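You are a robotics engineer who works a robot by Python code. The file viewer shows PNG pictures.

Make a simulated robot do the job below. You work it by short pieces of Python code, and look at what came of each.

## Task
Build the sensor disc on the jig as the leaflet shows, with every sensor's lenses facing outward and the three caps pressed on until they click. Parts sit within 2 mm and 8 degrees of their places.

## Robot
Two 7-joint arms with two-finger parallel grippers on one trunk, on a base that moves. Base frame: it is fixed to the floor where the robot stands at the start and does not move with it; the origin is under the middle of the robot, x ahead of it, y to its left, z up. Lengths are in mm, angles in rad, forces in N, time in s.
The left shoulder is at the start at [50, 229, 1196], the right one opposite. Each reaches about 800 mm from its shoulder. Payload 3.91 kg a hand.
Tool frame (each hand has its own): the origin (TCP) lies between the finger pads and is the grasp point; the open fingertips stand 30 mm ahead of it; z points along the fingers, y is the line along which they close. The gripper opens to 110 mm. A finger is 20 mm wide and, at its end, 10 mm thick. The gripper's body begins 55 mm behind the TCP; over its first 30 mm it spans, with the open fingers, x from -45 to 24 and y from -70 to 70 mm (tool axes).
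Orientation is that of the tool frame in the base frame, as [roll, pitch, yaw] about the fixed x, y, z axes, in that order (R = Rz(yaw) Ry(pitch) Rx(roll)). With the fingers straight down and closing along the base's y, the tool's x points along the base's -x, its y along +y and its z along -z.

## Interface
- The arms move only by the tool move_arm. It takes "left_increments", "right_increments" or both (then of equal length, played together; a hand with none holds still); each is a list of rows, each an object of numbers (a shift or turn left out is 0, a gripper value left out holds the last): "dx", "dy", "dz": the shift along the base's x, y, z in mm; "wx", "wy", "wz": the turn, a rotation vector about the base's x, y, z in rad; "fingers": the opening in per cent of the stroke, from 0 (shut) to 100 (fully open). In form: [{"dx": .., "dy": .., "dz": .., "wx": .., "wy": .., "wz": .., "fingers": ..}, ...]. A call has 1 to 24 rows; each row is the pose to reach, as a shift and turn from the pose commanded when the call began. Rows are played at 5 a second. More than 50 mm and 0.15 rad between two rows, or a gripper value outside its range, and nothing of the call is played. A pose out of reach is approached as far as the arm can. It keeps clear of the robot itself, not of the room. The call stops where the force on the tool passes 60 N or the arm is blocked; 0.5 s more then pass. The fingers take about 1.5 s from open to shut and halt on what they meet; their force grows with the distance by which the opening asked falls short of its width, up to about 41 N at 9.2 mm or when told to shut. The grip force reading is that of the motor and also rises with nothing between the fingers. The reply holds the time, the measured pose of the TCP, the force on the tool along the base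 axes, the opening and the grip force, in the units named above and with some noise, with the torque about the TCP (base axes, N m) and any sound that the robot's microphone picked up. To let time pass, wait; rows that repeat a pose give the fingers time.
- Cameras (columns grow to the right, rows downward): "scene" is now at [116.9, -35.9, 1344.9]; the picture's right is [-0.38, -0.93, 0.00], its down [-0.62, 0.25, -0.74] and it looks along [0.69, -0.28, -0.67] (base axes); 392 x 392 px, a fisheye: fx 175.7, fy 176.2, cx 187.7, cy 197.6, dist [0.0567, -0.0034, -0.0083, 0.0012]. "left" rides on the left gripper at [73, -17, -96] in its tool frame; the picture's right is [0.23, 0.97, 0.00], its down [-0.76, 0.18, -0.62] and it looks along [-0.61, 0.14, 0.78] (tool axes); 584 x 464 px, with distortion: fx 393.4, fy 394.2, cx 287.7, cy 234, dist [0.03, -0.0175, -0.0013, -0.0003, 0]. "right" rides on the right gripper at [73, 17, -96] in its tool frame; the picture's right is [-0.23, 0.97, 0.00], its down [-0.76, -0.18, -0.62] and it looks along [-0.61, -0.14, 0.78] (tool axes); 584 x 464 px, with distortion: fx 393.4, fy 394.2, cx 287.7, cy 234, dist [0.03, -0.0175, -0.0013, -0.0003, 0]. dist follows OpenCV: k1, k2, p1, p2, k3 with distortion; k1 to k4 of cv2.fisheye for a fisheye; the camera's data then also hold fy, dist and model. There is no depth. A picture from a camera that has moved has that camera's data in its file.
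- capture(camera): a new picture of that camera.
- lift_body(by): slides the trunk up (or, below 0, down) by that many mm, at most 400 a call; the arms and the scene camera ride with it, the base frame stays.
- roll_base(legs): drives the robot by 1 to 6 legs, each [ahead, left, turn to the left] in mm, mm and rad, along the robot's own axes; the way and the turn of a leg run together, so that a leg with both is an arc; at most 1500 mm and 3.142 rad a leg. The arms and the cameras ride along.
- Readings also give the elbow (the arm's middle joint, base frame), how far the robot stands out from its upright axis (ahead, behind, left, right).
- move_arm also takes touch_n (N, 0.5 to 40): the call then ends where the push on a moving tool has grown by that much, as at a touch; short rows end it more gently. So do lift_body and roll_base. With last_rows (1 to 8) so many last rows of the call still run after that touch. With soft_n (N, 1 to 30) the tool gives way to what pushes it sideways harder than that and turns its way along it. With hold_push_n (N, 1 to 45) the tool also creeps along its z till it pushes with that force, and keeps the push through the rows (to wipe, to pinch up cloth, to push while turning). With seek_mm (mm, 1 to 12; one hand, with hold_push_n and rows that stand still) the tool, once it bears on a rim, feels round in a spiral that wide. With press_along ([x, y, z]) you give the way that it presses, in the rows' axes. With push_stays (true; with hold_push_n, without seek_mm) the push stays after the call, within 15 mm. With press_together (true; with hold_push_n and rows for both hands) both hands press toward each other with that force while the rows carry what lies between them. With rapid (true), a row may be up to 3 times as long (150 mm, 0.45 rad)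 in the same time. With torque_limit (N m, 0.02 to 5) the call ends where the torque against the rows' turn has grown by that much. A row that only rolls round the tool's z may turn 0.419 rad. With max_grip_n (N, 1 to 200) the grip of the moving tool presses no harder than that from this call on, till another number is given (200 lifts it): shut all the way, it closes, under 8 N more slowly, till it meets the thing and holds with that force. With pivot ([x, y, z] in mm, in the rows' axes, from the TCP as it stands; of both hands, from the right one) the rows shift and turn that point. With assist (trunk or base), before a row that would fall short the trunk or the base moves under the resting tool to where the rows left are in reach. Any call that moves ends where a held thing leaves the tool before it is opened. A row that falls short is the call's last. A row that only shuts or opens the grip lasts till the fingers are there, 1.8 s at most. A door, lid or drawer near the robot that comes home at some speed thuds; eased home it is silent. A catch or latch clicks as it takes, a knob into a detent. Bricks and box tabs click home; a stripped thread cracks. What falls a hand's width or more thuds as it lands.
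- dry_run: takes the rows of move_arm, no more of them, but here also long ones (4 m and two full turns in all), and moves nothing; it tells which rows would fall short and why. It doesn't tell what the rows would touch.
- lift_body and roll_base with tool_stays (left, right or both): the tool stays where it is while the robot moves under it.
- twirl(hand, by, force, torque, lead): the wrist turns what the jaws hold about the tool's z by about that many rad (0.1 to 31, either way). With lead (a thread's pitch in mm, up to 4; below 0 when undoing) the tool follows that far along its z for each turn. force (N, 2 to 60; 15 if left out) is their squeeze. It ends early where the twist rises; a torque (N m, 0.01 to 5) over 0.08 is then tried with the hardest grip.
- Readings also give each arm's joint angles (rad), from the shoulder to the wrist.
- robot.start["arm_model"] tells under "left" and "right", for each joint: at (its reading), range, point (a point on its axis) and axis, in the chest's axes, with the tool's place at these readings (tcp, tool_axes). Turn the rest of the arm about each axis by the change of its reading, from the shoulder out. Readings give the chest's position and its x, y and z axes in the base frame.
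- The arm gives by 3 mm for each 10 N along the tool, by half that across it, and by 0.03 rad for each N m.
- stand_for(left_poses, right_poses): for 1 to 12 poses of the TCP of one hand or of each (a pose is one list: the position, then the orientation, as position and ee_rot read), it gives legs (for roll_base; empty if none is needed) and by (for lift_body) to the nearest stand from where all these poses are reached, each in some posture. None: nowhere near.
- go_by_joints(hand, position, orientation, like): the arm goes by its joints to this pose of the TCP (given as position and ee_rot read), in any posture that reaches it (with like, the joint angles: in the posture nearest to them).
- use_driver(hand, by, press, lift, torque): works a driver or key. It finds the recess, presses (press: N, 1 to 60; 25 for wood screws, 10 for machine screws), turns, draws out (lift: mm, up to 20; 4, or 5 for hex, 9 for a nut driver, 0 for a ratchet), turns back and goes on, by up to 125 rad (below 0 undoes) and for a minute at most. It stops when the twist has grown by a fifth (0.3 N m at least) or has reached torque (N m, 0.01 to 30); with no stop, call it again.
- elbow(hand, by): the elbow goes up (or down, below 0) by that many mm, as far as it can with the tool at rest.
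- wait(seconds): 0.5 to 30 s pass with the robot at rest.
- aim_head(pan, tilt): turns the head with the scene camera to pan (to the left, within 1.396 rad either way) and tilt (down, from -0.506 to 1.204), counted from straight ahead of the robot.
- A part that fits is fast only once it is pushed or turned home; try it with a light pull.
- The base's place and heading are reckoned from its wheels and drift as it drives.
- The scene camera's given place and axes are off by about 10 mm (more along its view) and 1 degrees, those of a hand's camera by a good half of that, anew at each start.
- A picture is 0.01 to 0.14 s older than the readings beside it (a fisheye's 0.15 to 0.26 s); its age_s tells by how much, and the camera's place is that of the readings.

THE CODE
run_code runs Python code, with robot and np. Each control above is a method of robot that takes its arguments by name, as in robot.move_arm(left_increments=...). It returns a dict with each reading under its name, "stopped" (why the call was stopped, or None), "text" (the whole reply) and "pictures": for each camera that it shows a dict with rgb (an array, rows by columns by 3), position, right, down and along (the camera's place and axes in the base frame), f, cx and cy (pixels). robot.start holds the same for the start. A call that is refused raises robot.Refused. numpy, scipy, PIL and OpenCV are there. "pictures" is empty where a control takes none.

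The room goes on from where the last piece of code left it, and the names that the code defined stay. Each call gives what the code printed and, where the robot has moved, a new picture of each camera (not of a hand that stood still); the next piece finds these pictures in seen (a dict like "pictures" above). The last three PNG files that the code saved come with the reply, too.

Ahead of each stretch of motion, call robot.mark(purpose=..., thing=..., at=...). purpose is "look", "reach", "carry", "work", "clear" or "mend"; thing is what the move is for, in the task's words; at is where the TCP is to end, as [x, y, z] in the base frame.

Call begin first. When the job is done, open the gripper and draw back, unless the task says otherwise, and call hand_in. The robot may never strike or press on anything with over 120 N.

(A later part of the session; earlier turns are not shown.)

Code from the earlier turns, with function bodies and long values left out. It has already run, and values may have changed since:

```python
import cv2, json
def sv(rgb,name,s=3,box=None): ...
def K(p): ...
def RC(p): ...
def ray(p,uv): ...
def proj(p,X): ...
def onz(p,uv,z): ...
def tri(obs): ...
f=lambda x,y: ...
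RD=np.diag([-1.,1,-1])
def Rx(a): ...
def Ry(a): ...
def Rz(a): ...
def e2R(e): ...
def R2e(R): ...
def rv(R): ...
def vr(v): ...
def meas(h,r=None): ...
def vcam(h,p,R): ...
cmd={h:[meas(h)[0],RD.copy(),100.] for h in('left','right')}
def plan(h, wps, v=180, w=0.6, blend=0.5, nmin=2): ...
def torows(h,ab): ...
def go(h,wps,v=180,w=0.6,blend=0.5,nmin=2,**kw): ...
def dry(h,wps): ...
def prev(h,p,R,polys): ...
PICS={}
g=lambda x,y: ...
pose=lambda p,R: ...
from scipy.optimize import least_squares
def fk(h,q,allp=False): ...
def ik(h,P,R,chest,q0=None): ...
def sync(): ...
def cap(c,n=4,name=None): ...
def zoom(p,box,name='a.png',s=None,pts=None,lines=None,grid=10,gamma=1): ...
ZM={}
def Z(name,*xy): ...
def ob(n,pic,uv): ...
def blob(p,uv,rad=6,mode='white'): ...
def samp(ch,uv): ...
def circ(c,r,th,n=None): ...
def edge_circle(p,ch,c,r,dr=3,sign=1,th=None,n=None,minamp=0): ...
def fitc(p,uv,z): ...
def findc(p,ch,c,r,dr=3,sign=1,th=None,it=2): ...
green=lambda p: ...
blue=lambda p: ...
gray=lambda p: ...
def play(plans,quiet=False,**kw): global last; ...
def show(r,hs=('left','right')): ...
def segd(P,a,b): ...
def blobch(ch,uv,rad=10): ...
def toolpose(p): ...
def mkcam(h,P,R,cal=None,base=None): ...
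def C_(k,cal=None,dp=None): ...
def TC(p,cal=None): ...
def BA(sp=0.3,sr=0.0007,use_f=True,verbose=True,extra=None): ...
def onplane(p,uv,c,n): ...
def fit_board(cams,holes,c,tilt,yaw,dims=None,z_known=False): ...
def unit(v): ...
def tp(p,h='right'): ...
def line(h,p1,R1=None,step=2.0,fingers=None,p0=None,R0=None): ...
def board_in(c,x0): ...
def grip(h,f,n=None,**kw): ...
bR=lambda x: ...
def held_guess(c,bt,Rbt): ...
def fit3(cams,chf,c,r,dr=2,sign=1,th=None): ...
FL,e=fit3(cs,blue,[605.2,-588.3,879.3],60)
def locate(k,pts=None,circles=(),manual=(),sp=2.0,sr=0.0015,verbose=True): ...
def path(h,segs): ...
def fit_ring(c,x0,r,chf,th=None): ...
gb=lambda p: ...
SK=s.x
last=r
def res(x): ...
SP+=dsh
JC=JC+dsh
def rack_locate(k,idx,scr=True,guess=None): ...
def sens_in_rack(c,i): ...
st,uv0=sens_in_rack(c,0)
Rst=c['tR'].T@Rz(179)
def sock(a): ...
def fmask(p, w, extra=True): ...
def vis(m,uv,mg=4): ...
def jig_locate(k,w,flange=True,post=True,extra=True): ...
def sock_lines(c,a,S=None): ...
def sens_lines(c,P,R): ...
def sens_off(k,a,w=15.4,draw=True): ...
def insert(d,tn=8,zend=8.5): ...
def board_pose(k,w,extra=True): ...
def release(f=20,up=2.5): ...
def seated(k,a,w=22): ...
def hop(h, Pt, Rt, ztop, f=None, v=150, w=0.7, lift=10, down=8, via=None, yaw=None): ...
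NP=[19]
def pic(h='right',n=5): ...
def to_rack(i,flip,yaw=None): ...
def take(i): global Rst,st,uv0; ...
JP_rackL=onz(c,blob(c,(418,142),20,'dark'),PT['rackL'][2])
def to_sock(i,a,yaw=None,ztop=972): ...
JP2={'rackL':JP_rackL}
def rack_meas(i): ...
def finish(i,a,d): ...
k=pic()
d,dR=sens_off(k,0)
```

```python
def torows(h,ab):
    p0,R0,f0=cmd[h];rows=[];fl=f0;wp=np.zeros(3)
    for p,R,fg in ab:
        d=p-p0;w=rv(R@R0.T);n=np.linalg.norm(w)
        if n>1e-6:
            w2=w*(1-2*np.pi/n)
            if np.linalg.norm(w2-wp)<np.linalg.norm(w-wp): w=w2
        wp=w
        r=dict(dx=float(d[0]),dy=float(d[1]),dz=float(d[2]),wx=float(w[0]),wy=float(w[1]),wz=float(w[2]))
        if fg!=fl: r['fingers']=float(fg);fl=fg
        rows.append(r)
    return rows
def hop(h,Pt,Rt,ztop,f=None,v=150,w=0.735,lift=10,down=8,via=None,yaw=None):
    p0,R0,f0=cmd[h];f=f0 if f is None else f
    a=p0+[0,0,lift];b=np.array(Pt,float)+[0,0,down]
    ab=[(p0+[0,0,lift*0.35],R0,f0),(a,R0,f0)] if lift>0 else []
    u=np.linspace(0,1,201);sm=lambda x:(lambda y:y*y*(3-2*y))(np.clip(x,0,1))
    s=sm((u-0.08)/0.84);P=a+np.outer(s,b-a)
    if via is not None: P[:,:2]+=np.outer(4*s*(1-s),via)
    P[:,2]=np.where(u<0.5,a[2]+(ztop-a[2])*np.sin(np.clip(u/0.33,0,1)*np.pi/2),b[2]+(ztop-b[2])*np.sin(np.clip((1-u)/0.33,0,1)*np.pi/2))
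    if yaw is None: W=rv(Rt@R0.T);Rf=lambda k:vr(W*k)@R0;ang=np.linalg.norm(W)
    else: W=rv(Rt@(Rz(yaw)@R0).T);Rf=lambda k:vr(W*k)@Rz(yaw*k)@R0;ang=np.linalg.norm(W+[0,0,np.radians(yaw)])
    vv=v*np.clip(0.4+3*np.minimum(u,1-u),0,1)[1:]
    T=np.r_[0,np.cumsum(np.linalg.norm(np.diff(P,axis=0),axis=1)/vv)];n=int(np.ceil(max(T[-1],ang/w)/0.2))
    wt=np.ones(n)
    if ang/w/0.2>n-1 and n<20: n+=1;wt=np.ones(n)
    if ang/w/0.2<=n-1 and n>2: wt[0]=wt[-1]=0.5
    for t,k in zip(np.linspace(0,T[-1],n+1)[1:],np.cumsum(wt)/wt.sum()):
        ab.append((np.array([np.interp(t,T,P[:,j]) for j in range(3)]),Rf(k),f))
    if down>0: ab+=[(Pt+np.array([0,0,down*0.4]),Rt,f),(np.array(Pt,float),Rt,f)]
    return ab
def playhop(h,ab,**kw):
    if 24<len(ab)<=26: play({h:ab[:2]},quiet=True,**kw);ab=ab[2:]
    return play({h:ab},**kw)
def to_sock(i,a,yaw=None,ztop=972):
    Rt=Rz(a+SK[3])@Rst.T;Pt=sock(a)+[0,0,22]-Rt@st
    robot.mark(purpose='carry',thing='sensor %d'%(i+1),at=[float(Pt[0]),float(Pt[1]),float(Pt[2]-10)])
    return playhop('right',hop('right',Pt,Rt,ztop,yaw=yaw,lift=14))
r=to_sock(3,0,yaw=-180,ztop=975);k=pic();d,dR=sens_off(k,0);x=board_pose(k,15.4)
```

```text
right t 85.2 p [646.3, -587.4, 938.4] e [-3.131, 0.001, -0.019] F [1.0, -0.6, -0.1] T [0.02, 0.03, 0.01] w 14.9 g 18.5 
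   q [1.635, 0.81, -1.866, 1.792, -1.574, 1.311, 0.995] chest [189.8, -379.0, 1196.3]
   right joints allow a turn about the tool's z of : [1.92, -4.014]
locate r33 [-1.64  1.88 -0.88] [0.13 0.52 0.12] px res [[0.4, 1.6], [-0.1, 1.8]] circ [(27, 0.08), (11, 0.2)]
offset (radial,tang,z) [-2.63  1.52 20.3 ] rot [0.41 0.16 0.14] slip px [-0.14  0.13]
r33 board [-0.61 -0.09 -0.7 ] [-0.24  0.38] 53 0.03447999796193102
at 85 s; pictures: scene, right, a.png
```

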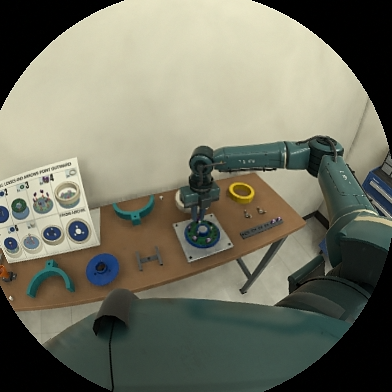

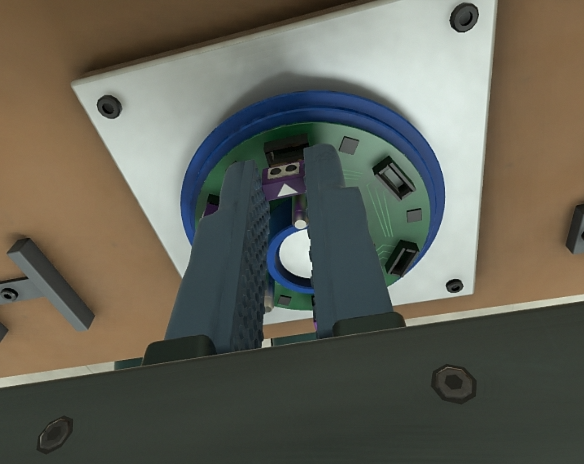

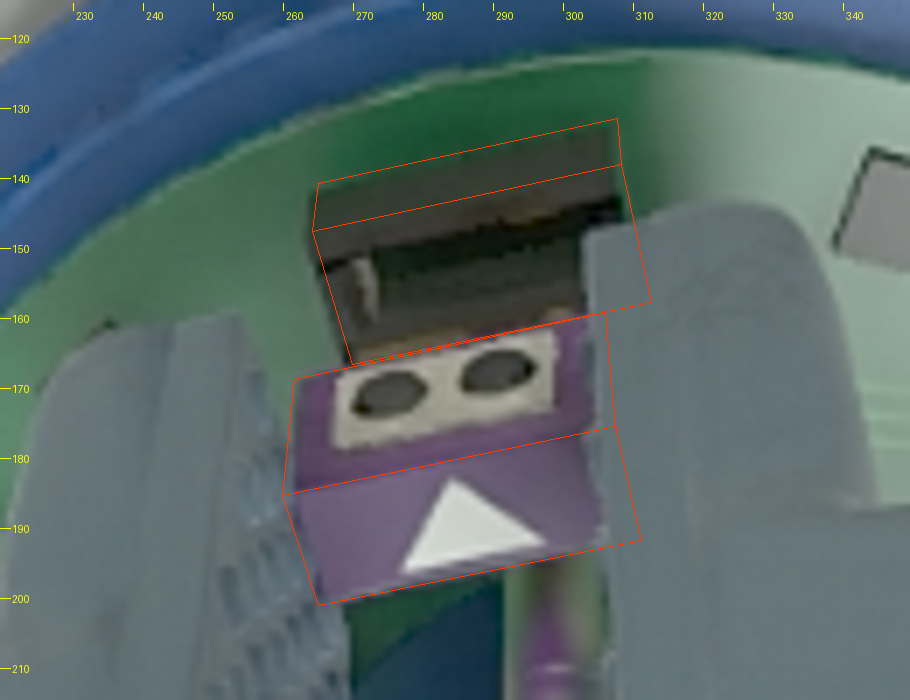

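```python
bias=Rz(-1)@[-0.3,0.25,0];d=d-bias
r=play({'right':path('right',[(cmd['right'][0]-[d[0],d[1],1.8],1.5)])},touch_n=5)
k=pic();d,dR=sens_off(k,0);d=d-bias
if np.abs(d[:2]).max()<1.6: finish(3,0,d)
```

```text
right t 86.2 p [647.9, -588.8, 938.2] e [-3.131, 0.001, -0.017] F [0.0, -0.5, 0.1] T [0.02, 0.0, -0.02] w 14.9 g 18.8 
   q [1.632, 0.81, -1.864, 1.784, -1.574, 1.309, 0.986] chest [189.7, -379.0, 1196.3]
   right joints allow a turn about the tool's z of : [1.92, -3.84]
locate r34 [-1.96  2.69 -0.42] [-0.21  0.38 -0.58] px res [[0.2, 2.0], [0.1, 1.2]] circ [(27, 0.04), (9, 0.13)]
offset (radial,tang,z) [-0.59  0.06 19.33] rot [0.32 0.22 0.15] slip px [-0.13  0.13]
right t 88.9 p [649.3, -589.3, 929.3] e [-3.131, 0.001, -0.017] F [-0.4, -0.3, 2.0] T [-0.02, 0.02, 0.0] w 14.9 g 18.4 
   q [1.614, 0.805, -1.868, 1.773, -1.587, 1.297, 0.984] chest [189.6, -379.0, 1196.2]
STOP stopped in row 9 (right hand): the force on the tool changed by as much as was asked; the commanded pose now lies on the row's line, as far along as the tool got
   right joints allow a turn about the tool's z of : [1.92, -3.84]
   stopped in row 9 (right hand) : the force on the tool changed by as much as was asked; the commanded pose now lies on the row's line, as far along as the tool got
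locate r35 [-1.    1.59 -1.25] [-0.01  0.63  0.21] px res [[0.2, 1.9], [-0.1, 2.1]] circ [(27, 0.06), (9, 0.23)]
offset (radial,tang,z) [ 0.41  0.34 11.22] rot [0.39 0.31 0.18] slip px [-0.15  0.12]
right t 89.5 p [649.5, -589.6, 932.3] e [-3.131, 0.002, -0.029] F [0.2, -0.8, 0.4] T [0.03, -0.01, -0.01] w 22.2 g 0.2 
   q [1.618, 0.806, -1.866, 1.775, -1.583, 1.302, 0.993] chest [189.7, -379.0, 1196.3]
   right joints allow a turn about the tool's z of : [1.92, -3.84]
locate r35b [-1.57  1.69 -0.01] [0.42 1.01 0.28] px res [[0.3, 1.4], [-0.1, 2.0]] circ [(24, 0.09), (20, 0.23)]
r35b board [-0.08  0.14  0.42] [0.18 0.71] 31 0.023993900236007448
  if top at 11 [-0.46  0.38 11.  ]
  if top at 12 [ 0.14  0.23 12.  ]
  if top at 13 [ 0.74  0.08 13.  ]
at 90 s; pictures: scene, right, a.png
```

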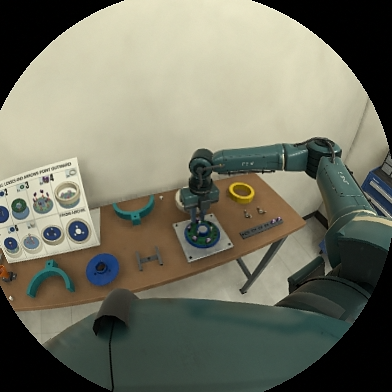

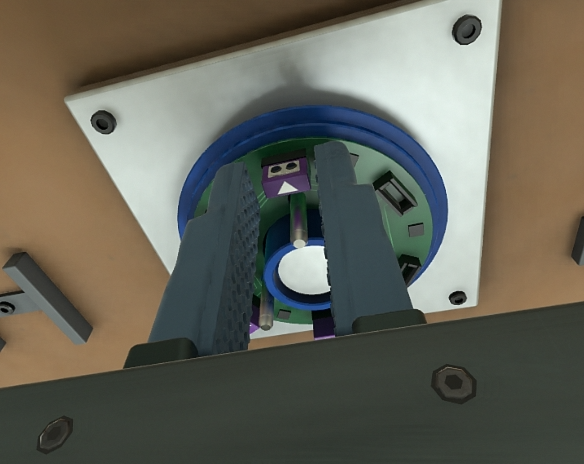

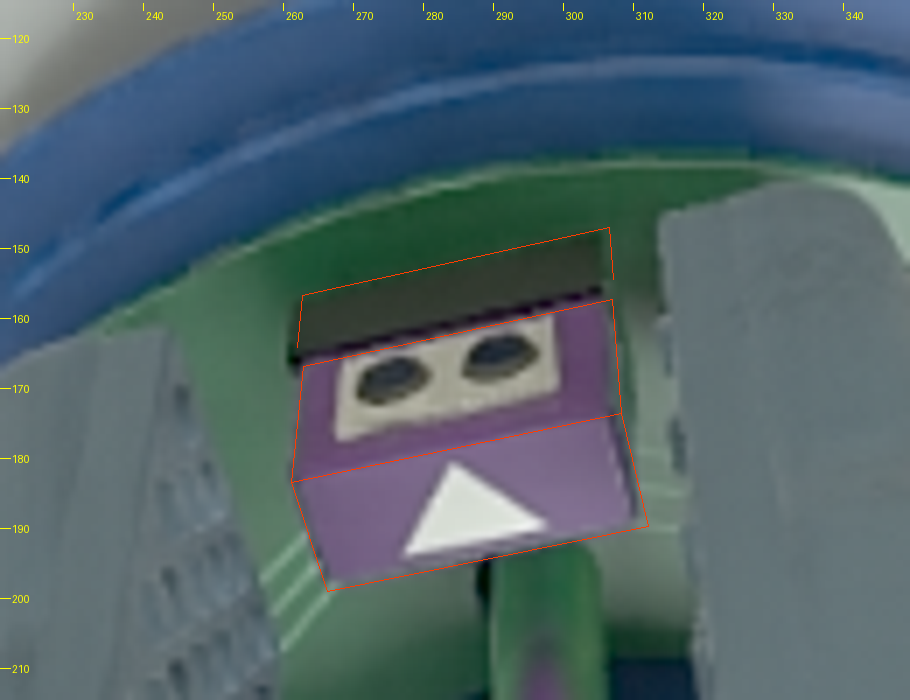

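```python
def release(f=20,up=None):
    up=float(np.clip(last['right_contact_force'][2]*0.3,0,4)) if up is None else up
    p=cmd['right'][0]+[0,0,up];R=cmd['right'][1]
    return play({'right':([(p,R,cmd['right'][2])] if up>0.8 else [])+[(p if up>0.8 else cmd['right'][0],R,f)]})
r=to_rack(4,1);take(4)
```

```text
right t 93.1 p [549.4, -862.2, 923.5] e [3.138, -0.002, -0.028] F [-0.1, -0.3, 0.0] T [-0.01, 0.0, 0.02] w 22.2 g 0.1 
   q [1.583, 1.56, -1.845, 1.815, -1.641, 1.316, 0.29] chest [189.8, -379.0, 1196.3]
   right joints allow a turn about the tool's z of : [2.618, -3.142]
locate r36 [ 0.15  3.46 -1.15] [ 0.1  -0.01  0.06] px res [[0.2, 0.0], [-0.2, -0.0]] circ []
sensor in tool [ 2.07  1.5  37.41] [287.75 160.44]
right t 94.6 p [550.4, -863.3, 909.0] e [3.138, -0.002, -0.028] F [-0.3, -0.4, 0.0] T [0.01, -0.01, 0.0] w 22.2 g 0.1 
   q [1.553, 1.543, -1.861, 1.791, -1.646, 1.269, 0.286] chest [189.7, -379.0, 1196.3]
   right joints allow a turn about the tool's z of : [2.618, -3.142]
locate r37 [ 0.55  0.91 -0.18] [ 0.04 -0.03  0.  ] px res [[-0.0, -0.0]] circ []
sensor in tool [ 0.11 -0.53 23.93] [283.39 185.93]
right t 95.5 p [550.4, -863.2, 908.9] e [3.138, -0.002, -0.028] F [-0.8, -0.2, 0.2] T [0.02, 0.05, 0.02] w 14.9 g 20.0 
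   q [1.553, 1.543, -1.861, 1.791, -1.646, 1.269, 0.286] chest [189.7, -379.0, 1196.3]
   left_mean force : [0.16, -0.15, 0.05]
   right_mean force : [-0.24, 0.22, -0.05]
   right joints allow a turn about the tool's z of : [2.618, -3.142]
locate r38 [ 0.63  1.33 -0.2 ] [ 0.04 -0.03  0.  ] px res [[-0.0, -0.0]] circ []
sensor in tool [ 0.05 -0.02 23.81] [284.91 185.98]
at 96 s; pictures: scene, right
```

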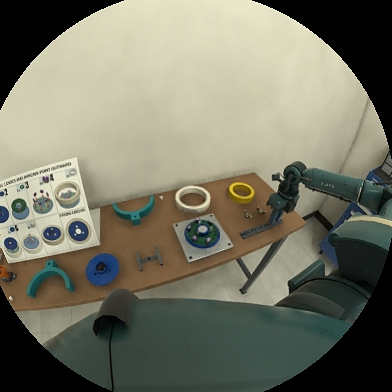

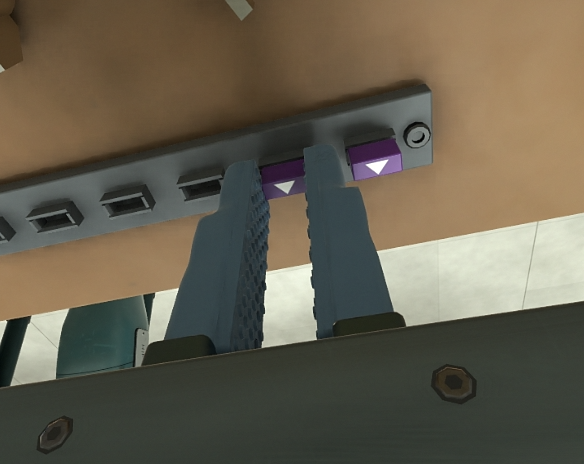

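```python
c=C_('r38');c=locate('r38',[],[],manual=[(SP[4],blob(c,uv0,13)),(SP[5],blob(c,(377,166),14))],sp=1.0);st,uv0=sens_in_rack(c,4)
c=C_('r37');c=locate('r37',[],[],manual=[(SP[4],blob(c,uv0,13)),(SP[5],blob(c,(377,166),14))],sp=1.0);s37,_=sens_in_rack(c,4)
def tri_area(c,uv):
    u,v=int(round(uv[0])),int(round(uv[1]));a=c['rgb'][v-11:v+12,u-15:u+16,1];up=cv2.resize(a.astype(np.float32),None,fx=8,fy=8,interpolation=cv2.INTER_CUBIC)
    th=(np.percentile(up,97)+np.percentile(up,40))/2;n,lab,s,ce=cv2.connectedComponentsWithStats((up>th).astype(np.uint8));return s[lab[92,124],4]/64
tt=TC(PICS['r38']);st=onz(tt,uv0,s37[2])+Rst@[0.72,0,0];print(st)
r=to_sock(4,240);k=pic();d,dR=sens_off(k,240);x=board_pose(k,15.4)
```

```text
locate r38 [0.87 1.24 0.19] [ 0.05 -0.04  0.04] px res [[-0.1, 0.0], [0.1, -0.0]] circ []
sensor in tool [-0.18 -0.08 24.2 ] [284.91 185.98]
locate r37 [ 0.16  1.08 -0.94] [ 0.14 -0.01  0.14] px res [[0.1, 0.1], [-0.2, -0.1]] circ []
sensor in tool [ 0.56 -0.42 23.17] [283.39 185.93]
[ 0.42  0.07 23.17]
right t 99.0 p [580.7, -625.0, 941.2] e [3.136, -0.007, 1.011] F [-0.1, -0.4, 0.2] T [-0.01, 0.03, 0.02] w 14.9 g 19.5 
   q [1.658, 1.04, -1.892, 2.07, -1.656, 1.328, 0.024] chest [189.4, -378.5, 1194.6]
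   right joints allow a turn about the tool's z of : [2.967, -2.967]
locate r39 [-1.49  1.78 -0.92] [ 0.68  1.22 -2.38] px res [[-0.2, 0.3]] circ [(20, 0.09), (24, 0.07)]
offset (radial,tang,z) [ 1.18 -1.35 20.95] rot [ 0.14 -0.09 -0.56] slip px [ 0.2  -0.05]
r39 board [-0.32 -0.04 -0.77] [-0.45  0.28] 40 0.029830060626743204
at 99 s; pictures: scene, right, a.png
```

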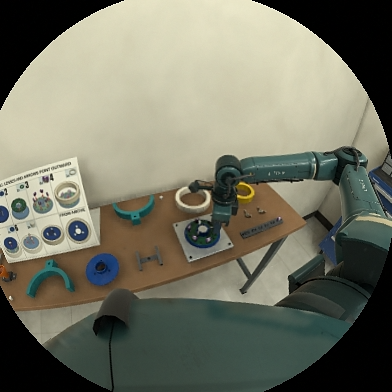

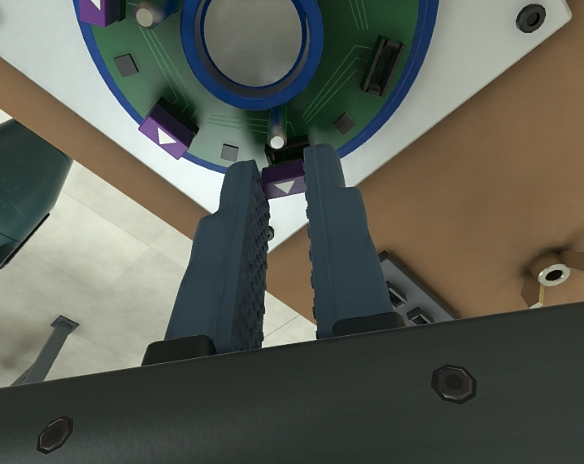

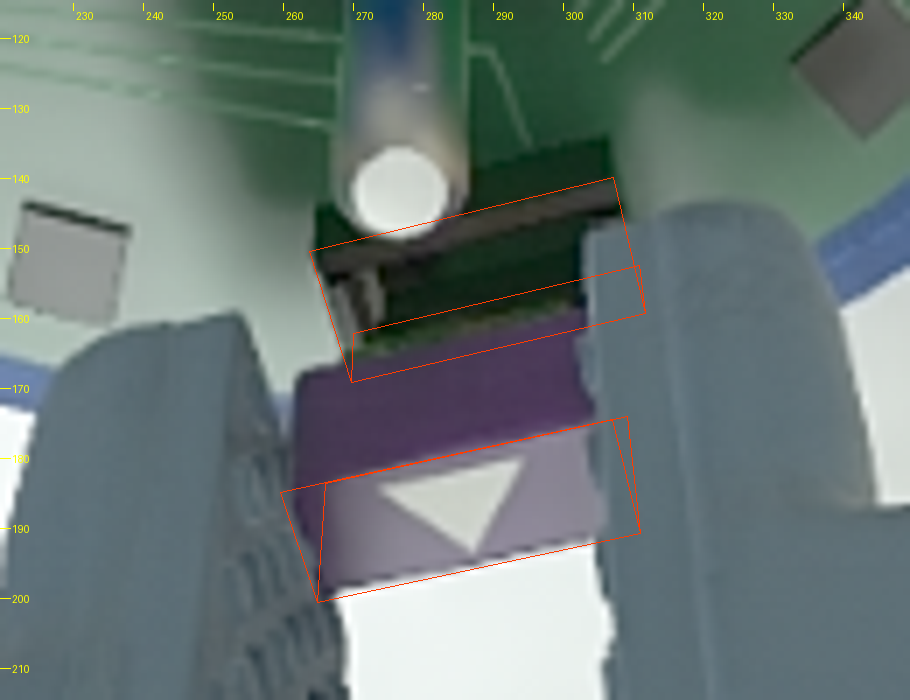

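```python
finish(4,240,d-Rz(239)@[0.25,0,0])
```

```text
right t 101.2 p [582.8, -624.7, 930.7] e [3.136, -0.006, 1.01] F [-0.7, -1.7, 3.3] T [-0.05, 0.01, 0.04] w 14.9 g 19.8 
   q [1.632, 1.028, -1.899, 2.056, -1.679, 1.307, 0.026] chest [189.1, -378.4, 1194.7]
   right joints allow a turn about the tool's z of : [2.967, -2.967]
locate r40 [-1.81  1.38 -0.56] [ 0.62  2.7  -3.63] px res [[-0.1, 0.2]] circ [(17, 0.1), (28, 0.07)]
offset (radial,tang,z) [ 0.09 -0.34 10.05] rot [-0.03 -0.02 -0.58] slip px [ 0.21 -0.02]
right t 102.0 p [582.9, -624.4, 929.7] e [3.135, -0.001, 1.009] F [0.4, 0.0, 0.3] T [0.02, -0.01, 0.02] w 21.8 g 0.1 
   q [1.63, 1.026, -1.901, 2.056, -1.682, 1.307, 0.03] chest [189.4, -378.4, 1194.5]
   right joints allow a turn about the tool's z of : [2.967, -2.967]
locate r40b [-1.2   2.06 -0.65] [ 1.2   2.4  -4.63] px res [[-0.2, 0.1]] circ [(16, 0.09), (28, 0.07)]
r40b board [ 0.02 -0.11 -0.66] [ 0.22 -0.07] 41 0.02564649936051211
  if top at 11 [-0.41 -0.45 11.  ]
  if top at 12 [-0.99 -0.3  12.  ]
  if top at 13 [-1.58 -0.15 13.  ]
at 102 s; pictures: scene, right, a.png
```

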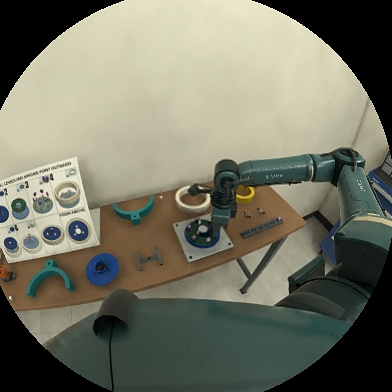

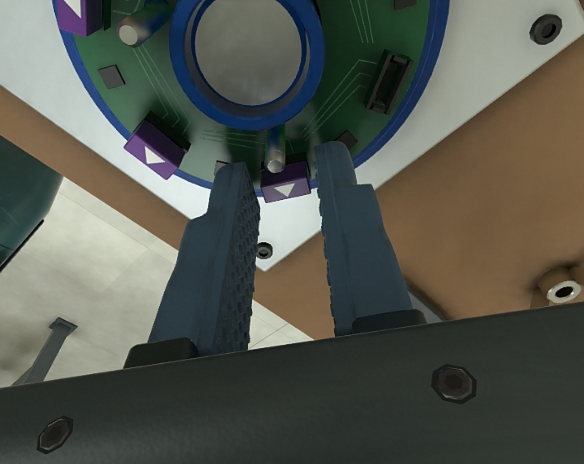

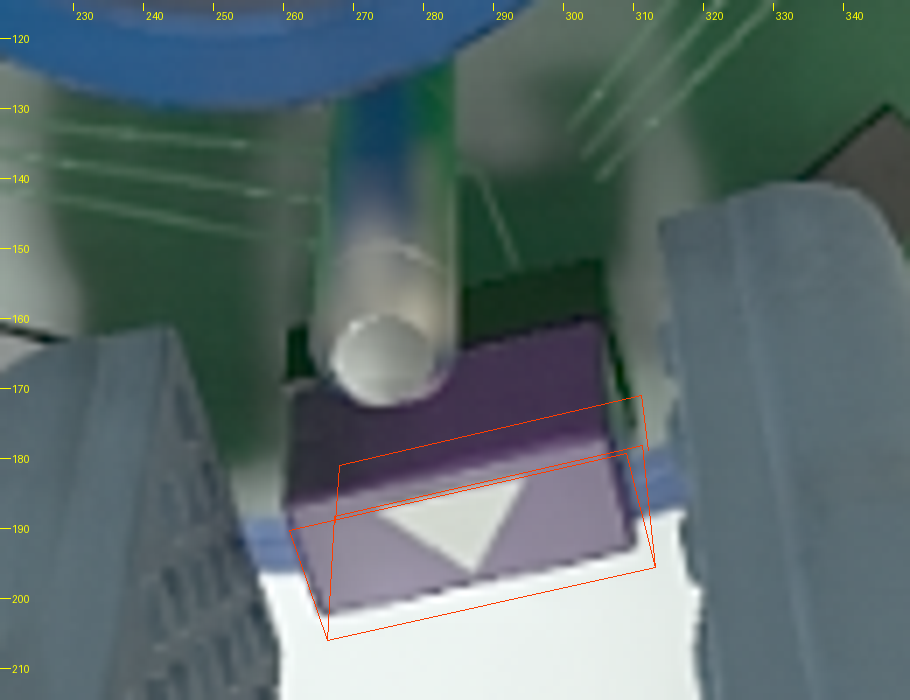

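```python
c=C_('r37');JP2['rackR']=onz(c,(416.5,134.5),869.67)
zoom(c,(395,115,440,155),'b.png',pts=[(416.5,134.5)],s=8)
del JP2['rackR']
r=to_rack(5,1);take(5)
print('areas',[(k,round(tri_area(PICS[k],u),1)) for k,u in(('r15',(284.75,188.9)),('r22',(286.7,194.4)),('r27',(286,190)),('r32',(286,190)),('r38',(285,186)),('r%d'%NP[0],uv0))])
r=to_sock(5,300);k=pic();d,dR=sens_off(k,300);x=board_pose(k,15.4)
```

```text
right t 105.5 p [549.2, -893.6, 924.5] e [-3.141, 0.002, -0.023] F [0.0, -0.2, -0.7] T [-0.04, -0.01, 0.0] w 21.8 g 0.0 
   q [1.611, 1.573, -1.864, 1.721, -1.609, 1.321, 0.178] chest [191.4, -379.7, 1194.7]
   right joints allow a turn about the tool's z of : [2.793, -3.142]
locate r41 [0.05 3.23 0.04] [ 0.05 -0.    0.  ] px res [[-0.0, 0.0]] circ []
sensor in tool [ 1.64  1.94 39.19] [289.2  158.93]
right t 106.9 p [550.4, -894.8, 906.6] e [-3.141, 0.002, -0.023] F [-0.4, 0.0, -0.4] T [-0.03, -0.01, -0.02] w 21.8 g 0.1 
   q [1.576, 1.553, -1.883, 1.7, -1.611, 1.267, 0.176] chest [191.4, -379.8, 1194.7]
   right joints allow a turn about the tool's z of : [2.793, -3.142]
locate r42 [-0.15  1.77  0.2 ] [0.04 0.01 0.  ] px res [[-0.0, 0.0]] circ []
sensor in tool [ 0.09  1.5  22.98] [289.38 186.25]
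right t 107.8 p [550.5, -894.6, 908.6] e [3.138, 0.001, -0.022] F [-0.1, -1.1, 0.6] T [-0.05, 0.01, 0.01] w 14.9 g 20.0 
   q [1.576, 1.553, -1.883, 1.7, -1.614, 1.269, 0.178] chest [191.3, -379.8, 1194.6]
   left_mean force : [-0.05, -0.19, 0.06]
   right_mean force : [-0.07, -0.7, 0.22]
   right joints allow a turn about the tool's z of : [2.793, -3.142]
locate r43 [-0.85  2.29  0.55] [0.03 0.03 0.  ] px res [[-0.0, 0.0]] circ []
sensor in tool [ 0.43  0.07 22.49] [284.93 187.04]
areas [('r15', 131.6), ('r22', 125.2), ('r27', 125.6), ('r32', 125.9), ('r38', 128.4), ('r43', 128.3)]
right t 112.1 p [625.3, -624.5, 941.4] e [3.137, -0.001, 2.056] F [0.0, -0.1, -0.3] T [-0.03, -0.02, 0.0] w 14.9 g 19.9 
   q [1.651, 0.948, -1.873, 1.892, -1.604, 1.328, -1.115] chest [190.7, -379.7, 1192.8]
   right joints allow a turn about the tool's z of : [4.014, -1.745]
locate r44 [-2.15  1.78 -0.66] [-0.07  0.56  0.23] px res [[-1.6, 0.8]] circ [(20, 0.04), (26, 0.05)]
offset (radial,tang,z) [-1.52 -0.11 22.56] rot [ 0.1  -0.07 -0.57] slip px [-0.02 -0.14]
r44 board [ 0.18  0.04 -0.43] [ 0.16 -0.27] 34 0.02369370478968591
at 112 s; pictures: scene, right, b.png, a.png
```

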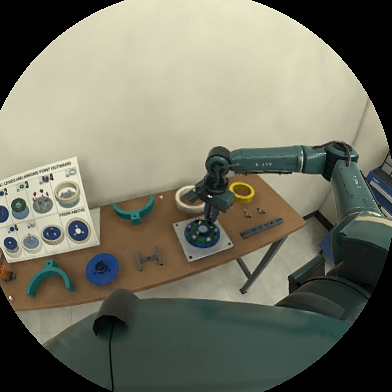

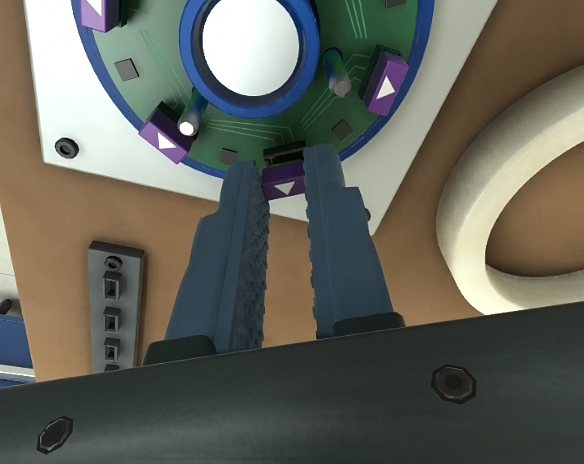

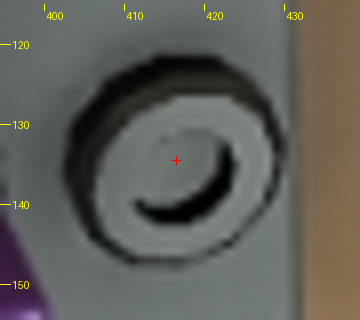

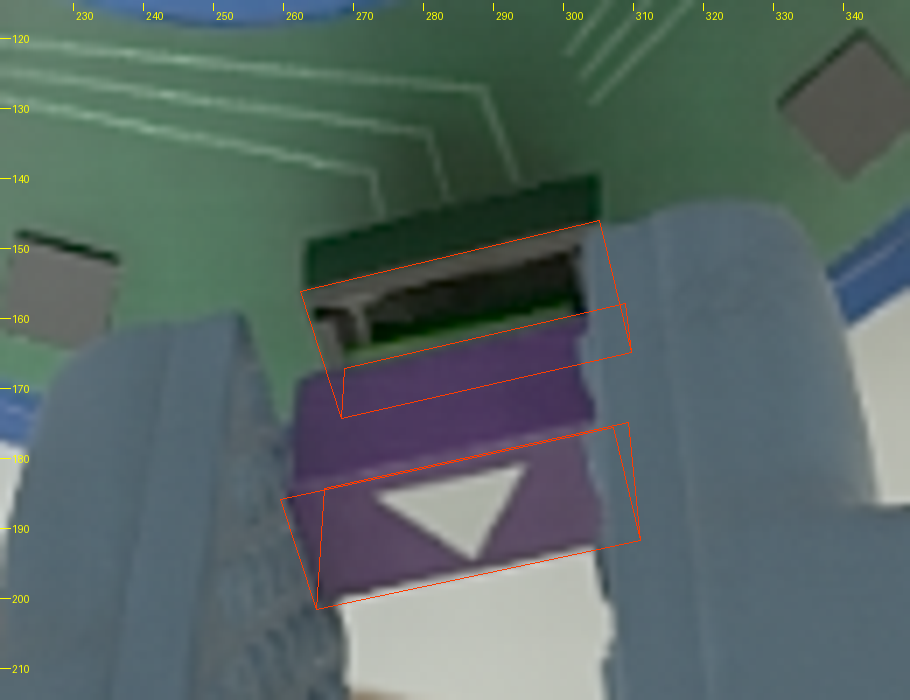

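```python
finish(5,300,d)
```

```text
right t 115.2 p [624.6, -627.6, 929.6] e [3.137, -0.001, 2.056] F [-0.3, 0.2, 0.9] T [0.01, -0.01, 0.01] w 14.9 g 19.5 
   q [1.623, 0.946, -1.88, 1.88, -1.625, 1.304, -1.121] chest [190.6, -379.6, 1192.7]
STOP stopped in row 11 (right hand): the force on the tool changed by as much as was asked; the commanded pose now lies on the row's line, as far along as the tool got
   right joints allow a turn about the tool's z of : [4.014, -1.745]
   stopped in row 11 (right hand) : the force on the tool changed by as much as was asked; the commanded pose now lies on the row's line, as far along as the tool got
locate r45 [-0.73  2.24 -0.18] [-0.02  0.56 -0.17] px res [[-0.9, 1.3]] circ [(18, 0.1), (26, 0.06)]
offset (radial,tang,z) [ 0.73 -0.85  9.91] rot [ 0.04 -0.04 -0.76] slip px [ 0.08 -0.05]
right t 115.7 p [624.4, -627.7, 929.5] e [3.139, -0.001, 2.056] F [-0.3, 0.6, -0.1] T [-0.01, 0.01, -0.04] w 22.2 g 0.0 
   q [1.623, 0.946, -1.88, 1.88, -1.625, 1.304, -1.121] chest [190.6, -379.6, 1192.8]
   left_mean force : [-0.26, 0.1, -0.2]
   right_mean force : [0.28, -0.3, 0.42]
   right joints allow a turn about the tool's z of : [4.014, -1.745]
locate r45b [-0.76  2.27 -0.21] [-0.05  0.64 -0.15] px res [[-0.9, 1.3]] circ [(16, 0.1), (26, 0.08)]
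r45b board [-0.09 -0.28 -0.27] [-1.   -0.82] 33 0.036635990668742124
  if top at 11 [ 0.73 -0.8  11.  ]
  if top at 12 [ 0.13 -0.65 12.  ]
  if top at 13 [-0.46 -0.5  13.  ]
at 116 s; pictures: scene, right, a.png
```

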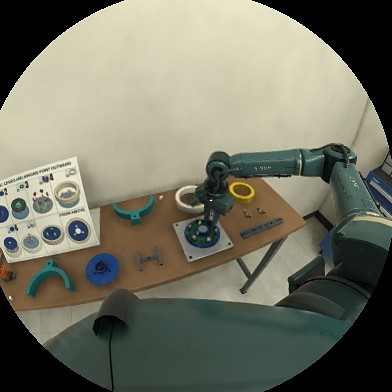

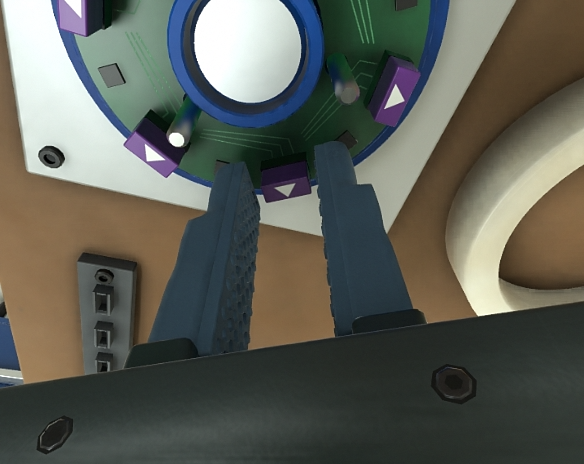

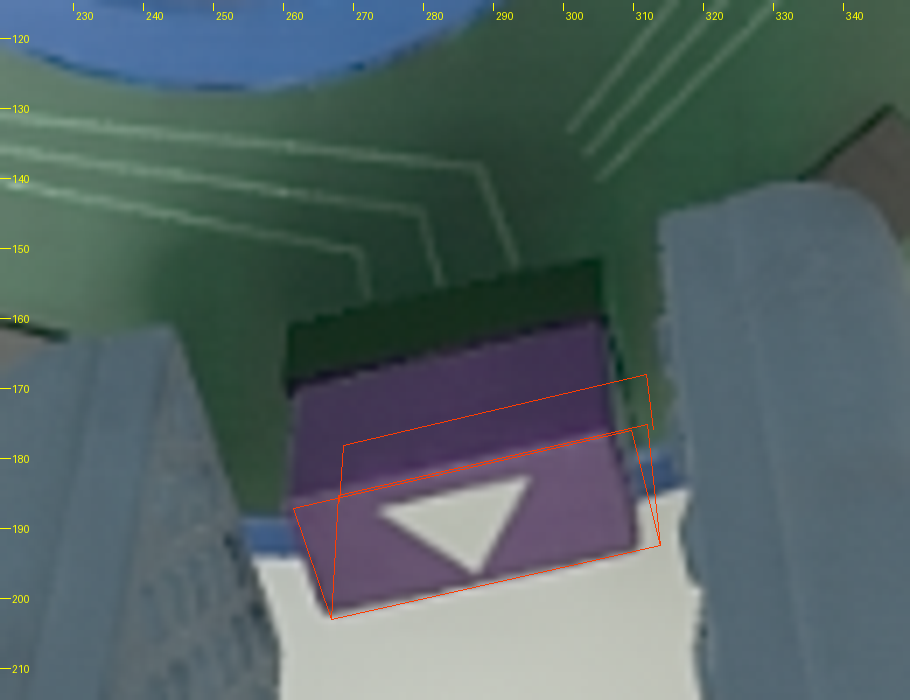

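```python
zoom(C_('r4'),(135,220,355,355),'a.png',gamma=1.6);zoom(C_('r44'),(420,50,584,330),'b.png',gamma=1.6);zoom(C_('r1'),(405,185,535,300),'c.png',gamma=1.6);print(ZM)
```

```text
{'a.png': (135, 220, 6), 'b.png': (420, 50, 3), 'c.png': (405, 185, 9)}
at 116 s; pictures: a.png, b.png, c.png
```

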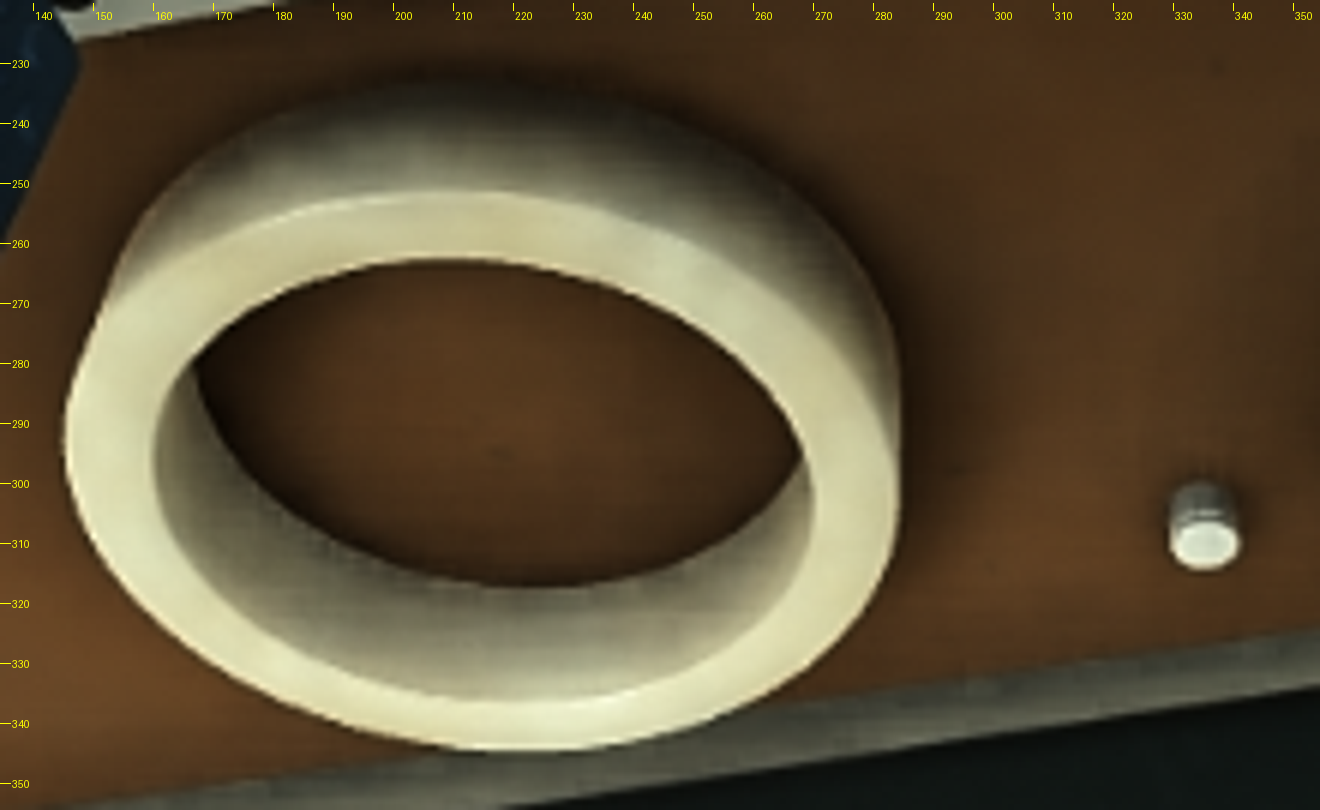

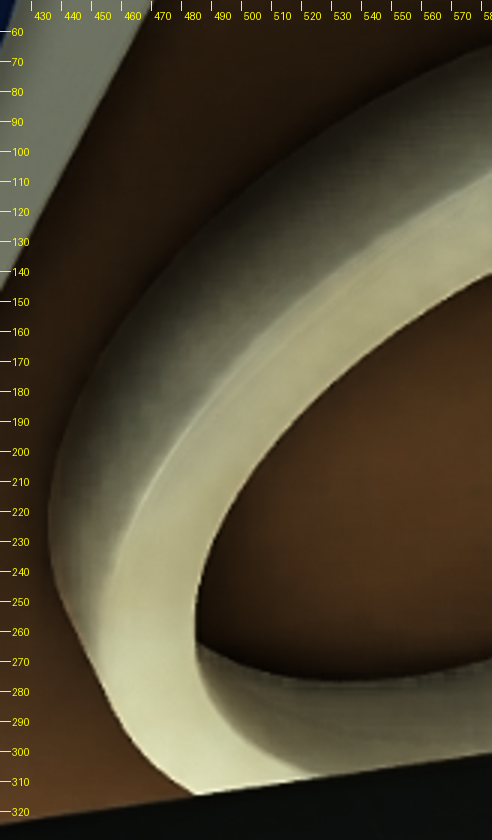

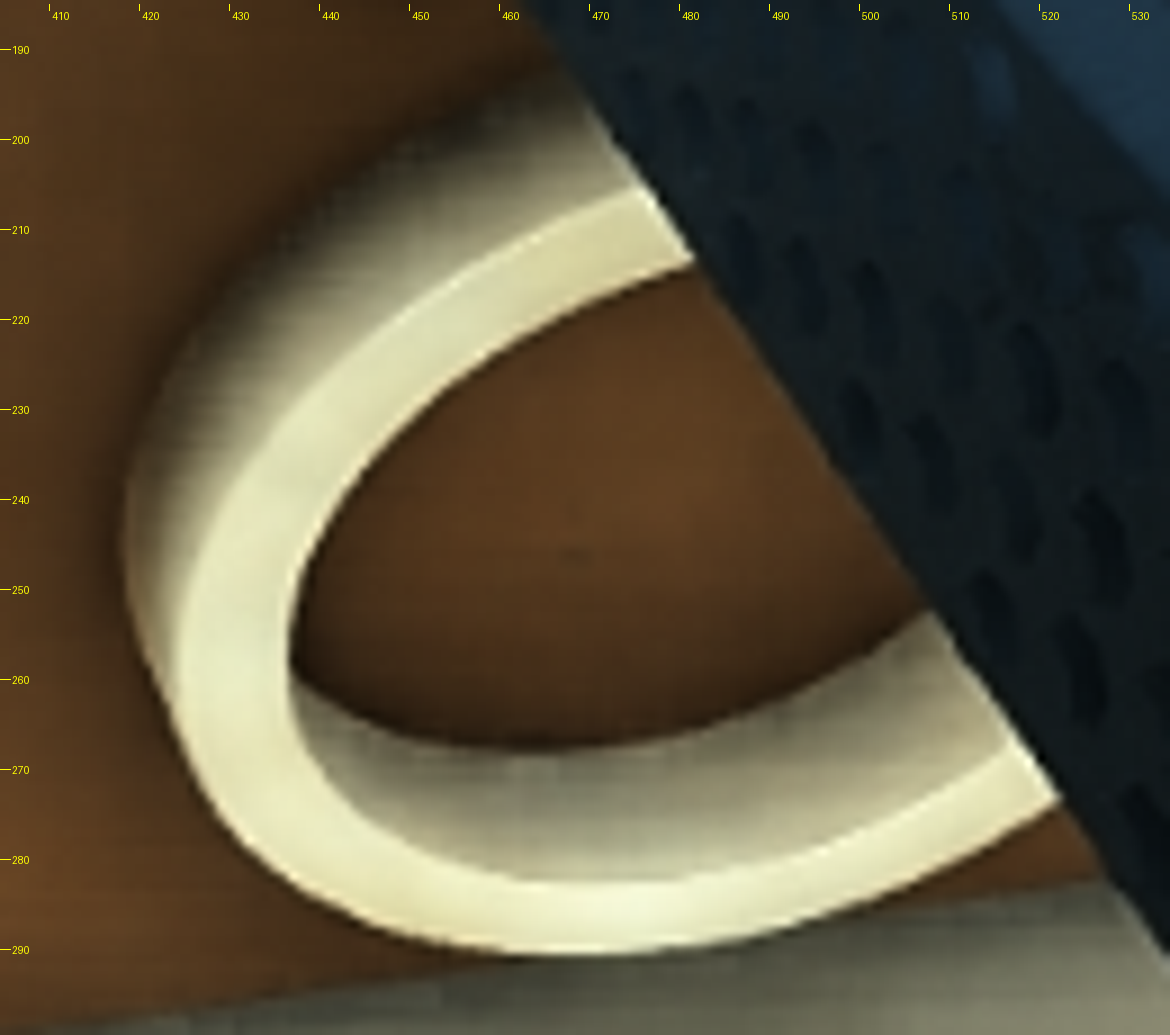

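```python
A,B,C=ZM['a.png'],ZM['b.png'],ZM['c.png']
c4,c44,c1=C_('r4'),C_('r44'),C_('r1')
inn=[(c4,Z(A,450,258,250,315,153,460,250,620,540,702,740,640,814,510,700,330)),(c44,Z(B,490,272,350,368,250,478,195,620,240,725)),(c1,Z(C,690,265,450,382,289,640,400,840,600,882,900,805))]
out=[(c4,Z(A,64,440,150,620,300,705,530,752,760,695,880,580,450,190)),(c44,Z(B,110,705,150,765,190,792)),(c1,Z(C,180,730,280,885,450,945,620,956,900,882))]
bot=[(c4,Z(A,230,430,350,540,540,587,720,535)),(c44,Z(B,240,663,350,681,470,665)),(c1,Z(C,350,712,550,750,800,690))]
def res(x): return np.concatenate([np.linalg.norm(onz(c,u,z)[:,:2]-x[:2],axis=1)-rr for L,z,rr in((inn,x[2],x[3]),(out,x[2],x[4]),(bot,x[5],x[3])) for c,u in L])
s=least_squares(res,[770,-620,890,55,68,861]);print(s.x,np.abs(s.fun).max());RG=s.x
for z in(872,874,876): print('cap3',onz(c4,Z(A,1205,546),z),onz(c4,Z(A,1203,483),861.5),np.linalg.norm(np.subtract(*onz(c4,Z(A,1170,548,1241,540),z))))
# step of the base
cs=[C_(k) for k in('r1','r2','r3','r4')]
ST,e=fit3(cs,lambda c:c['rgb'][...,2],[*JC[:2],885.7],54.8,1.5,1,np.arange(110,250,3.));print('step',ST,e,'flange',FL)
```

```text
[ 779.65 -627.22  886.38   55.42   70.54  859.15] 2.2271400316579886
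cap3 [ 837.23 -510.1   872.  ] [ 831.95 -508.56  861.5 ] 13.133117370784843
cap3 [ 834.9  -509.94  874.  ] [ 831.95 -508.56  861.5 ] 13.043014304738458
cap3 [ 832.57 -509.78  876.  ] [ 831.95 -508.56  861.5 ] 12.952911238692131
step [ 604.19 -587.83  885.53   54.82] 0.15154242118978445 flange [ 604.03 -587.74  881.3    59.7 ]
at 116 s; pictures: none, as the robot has not moved
```

```python
RR=Rz(-61)@RD
Pt=np.array([778,-626.5,933])+Rz(209)@[63,0,0]
robot.mark(purpose='reach',thing='cream ring',at=[float(Pt[0]),float(Pt[1]),905])
r=playhop('right',hop('right',Pt,RR,965,27,lift=12))
kr=pic();c=C_(kr)
th=np.radians(np.arange(0,361,4.))
zoom(c,(0,0,584,340),'a.png',gamma=1.2,s=3,grid=20,lines=[proj(c,circ(RG[:3],RG[3],th)),proj(c,circ(RG[:3],RG[4],th))])
```

```text
right t 118.0 p [723.3, -655.4, 932.9] e [3.139, 0.005, 2.078] F [0.8, -0.6, 0.4] T [0.04, 0.01, -0.02] w 29.9 g 0.1 
   q [1.578, 0.777, -1.81, 1.412, -1.534, 1.34, -1.449] chest [190.7, -379.7, 1192.8]
   right joints allow a turn about the tool's z of : [4.363, -1.396]
at 118 s; pictures: scene, right, a.png
```

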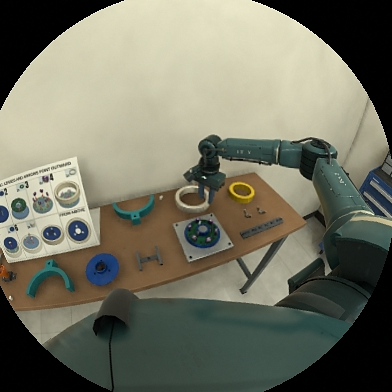

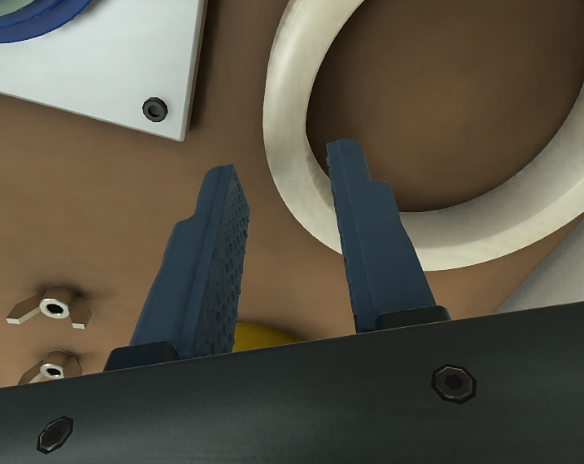

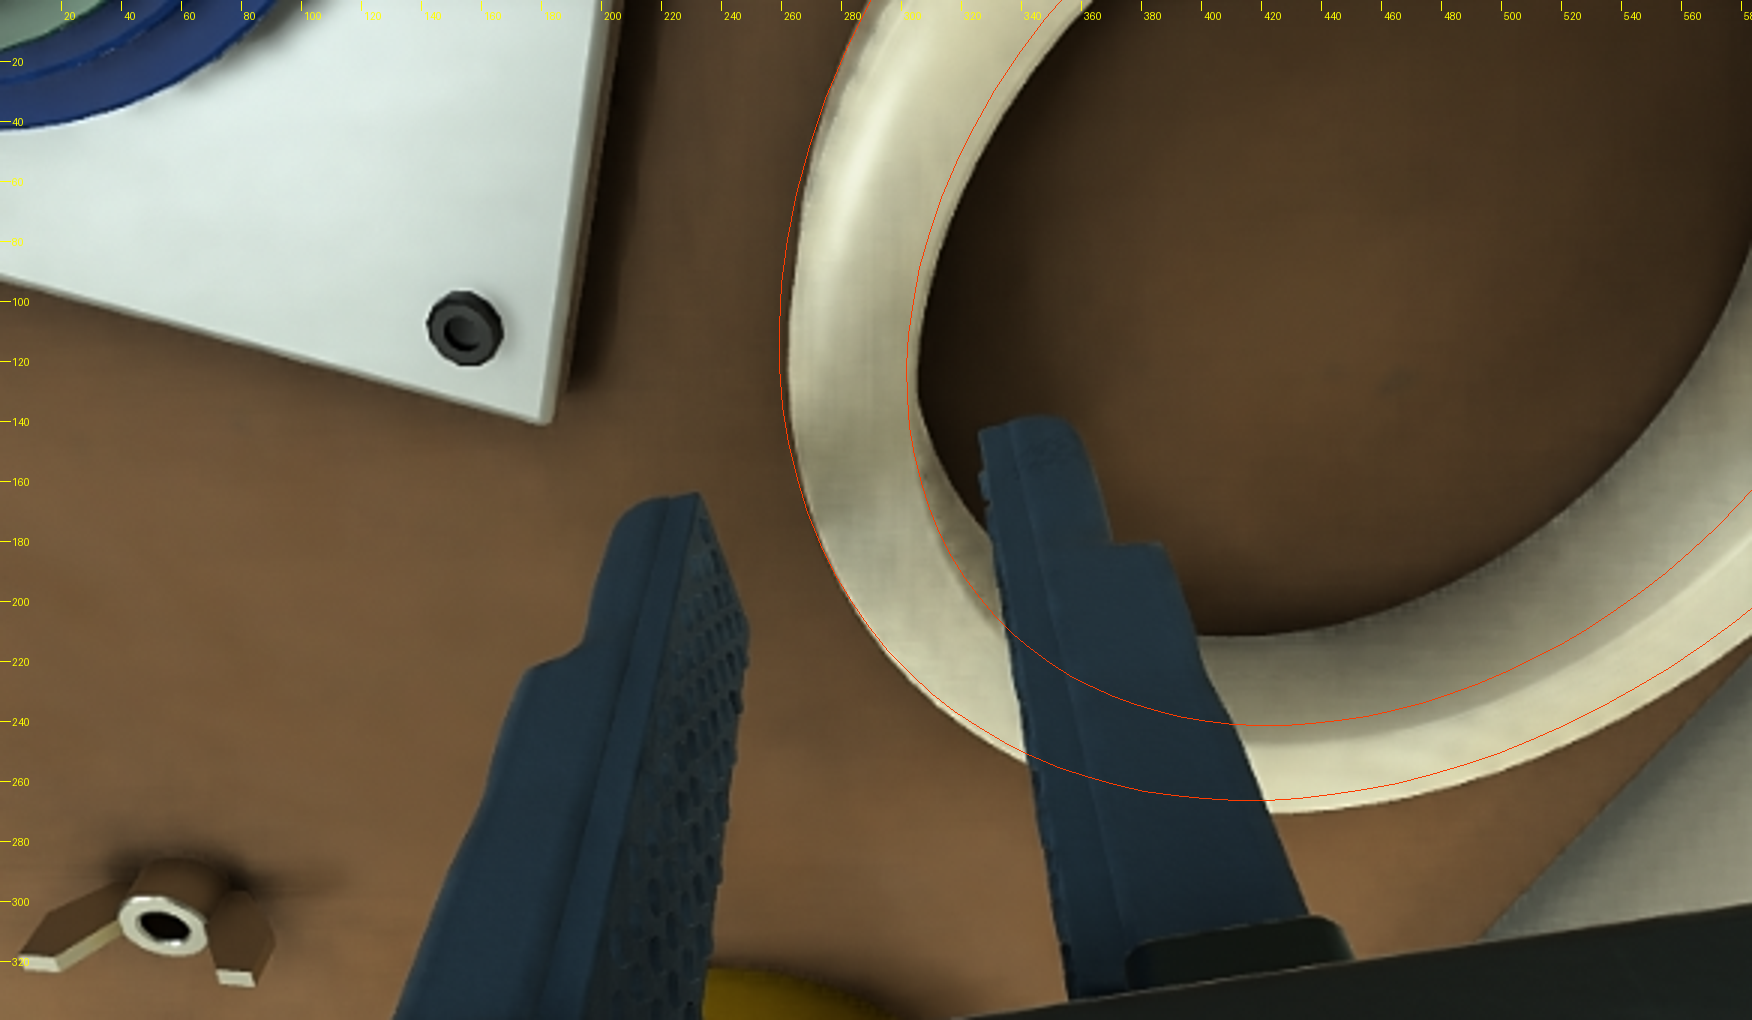

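```python
c=locate(kr,['scrBR'],[(FL,blue,1,np.r_[285:330:3])],sp=1.5)
D=(0,0,3)
innr=Z(D,1090,3,1000,120,935,262,917,380,945,520,990,605,1290,743,1450,712,1600,635);outr=Z(D,788,360,815,530,900,672,1020,760,1290,814,1500,775,1720,657);botr=Z(D,950,490,1230,636,1400,612,1560,520,1680,390,1745,265)
def res(x): return np.concatenate([np.linalg.norm(onz(c_,u,z)[:,:2]-x[:2],axis=1)-rr for L,z,rr in(([inn[0],inn[2],(c,innr)],x[2],x[3]),([out[0],out[2],(c,outr)],x[2],x[4]),([bot[0],bot[2],(c,botr)],x[5],x[6])) for c_,u in L])
s=least_squares(res,[770,-620,890,55,68,861,55],loss='soft_l1',f_scale=0.4);print(s.x,np.abs(s.fun).max(),np.abs(s.fun).mean());RG=s.x
def res(x): return np.concatenate([np.linalg.norm(onz(c,u,z)[:,:2]-x[:2],axis=1)-rr for u,z,rr in((innr,x[2],x[3]),(outr,x[2],x[4]),(botr,861.3,x[3]))])
s=least_squares(res,[770,-620,890,55,68],loss='soft_l1',f_scale=0.4);print(s.x,np.abs(s.fun).max(),np.abs(s.fun).mean());RG2=s.x
print(c['tR'].T@(RG[:3]-c['tp']),c['tR'].T@(RG2[:3]-c['tp']))
```

```text
locate r46 [-3.05  1.31 -0.66] [ 0.01 -0.02 -0.38] px res [[-0.1, 0.0]] circ [(10, 0.12)]
[ 778.73 -626.96  886.97   55.64   70.8   858.85   56.7 ] 3.066315434469999 0.601499909810845
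[ 778.61 -627.15  886.56   55.68   71.23] 1.152152686796775 0.3688830340885703
[-2.59 64.15 45.18] [-2.69 63.95 45.59]
at 118 s; pictures: none, as the robot has not moved
```

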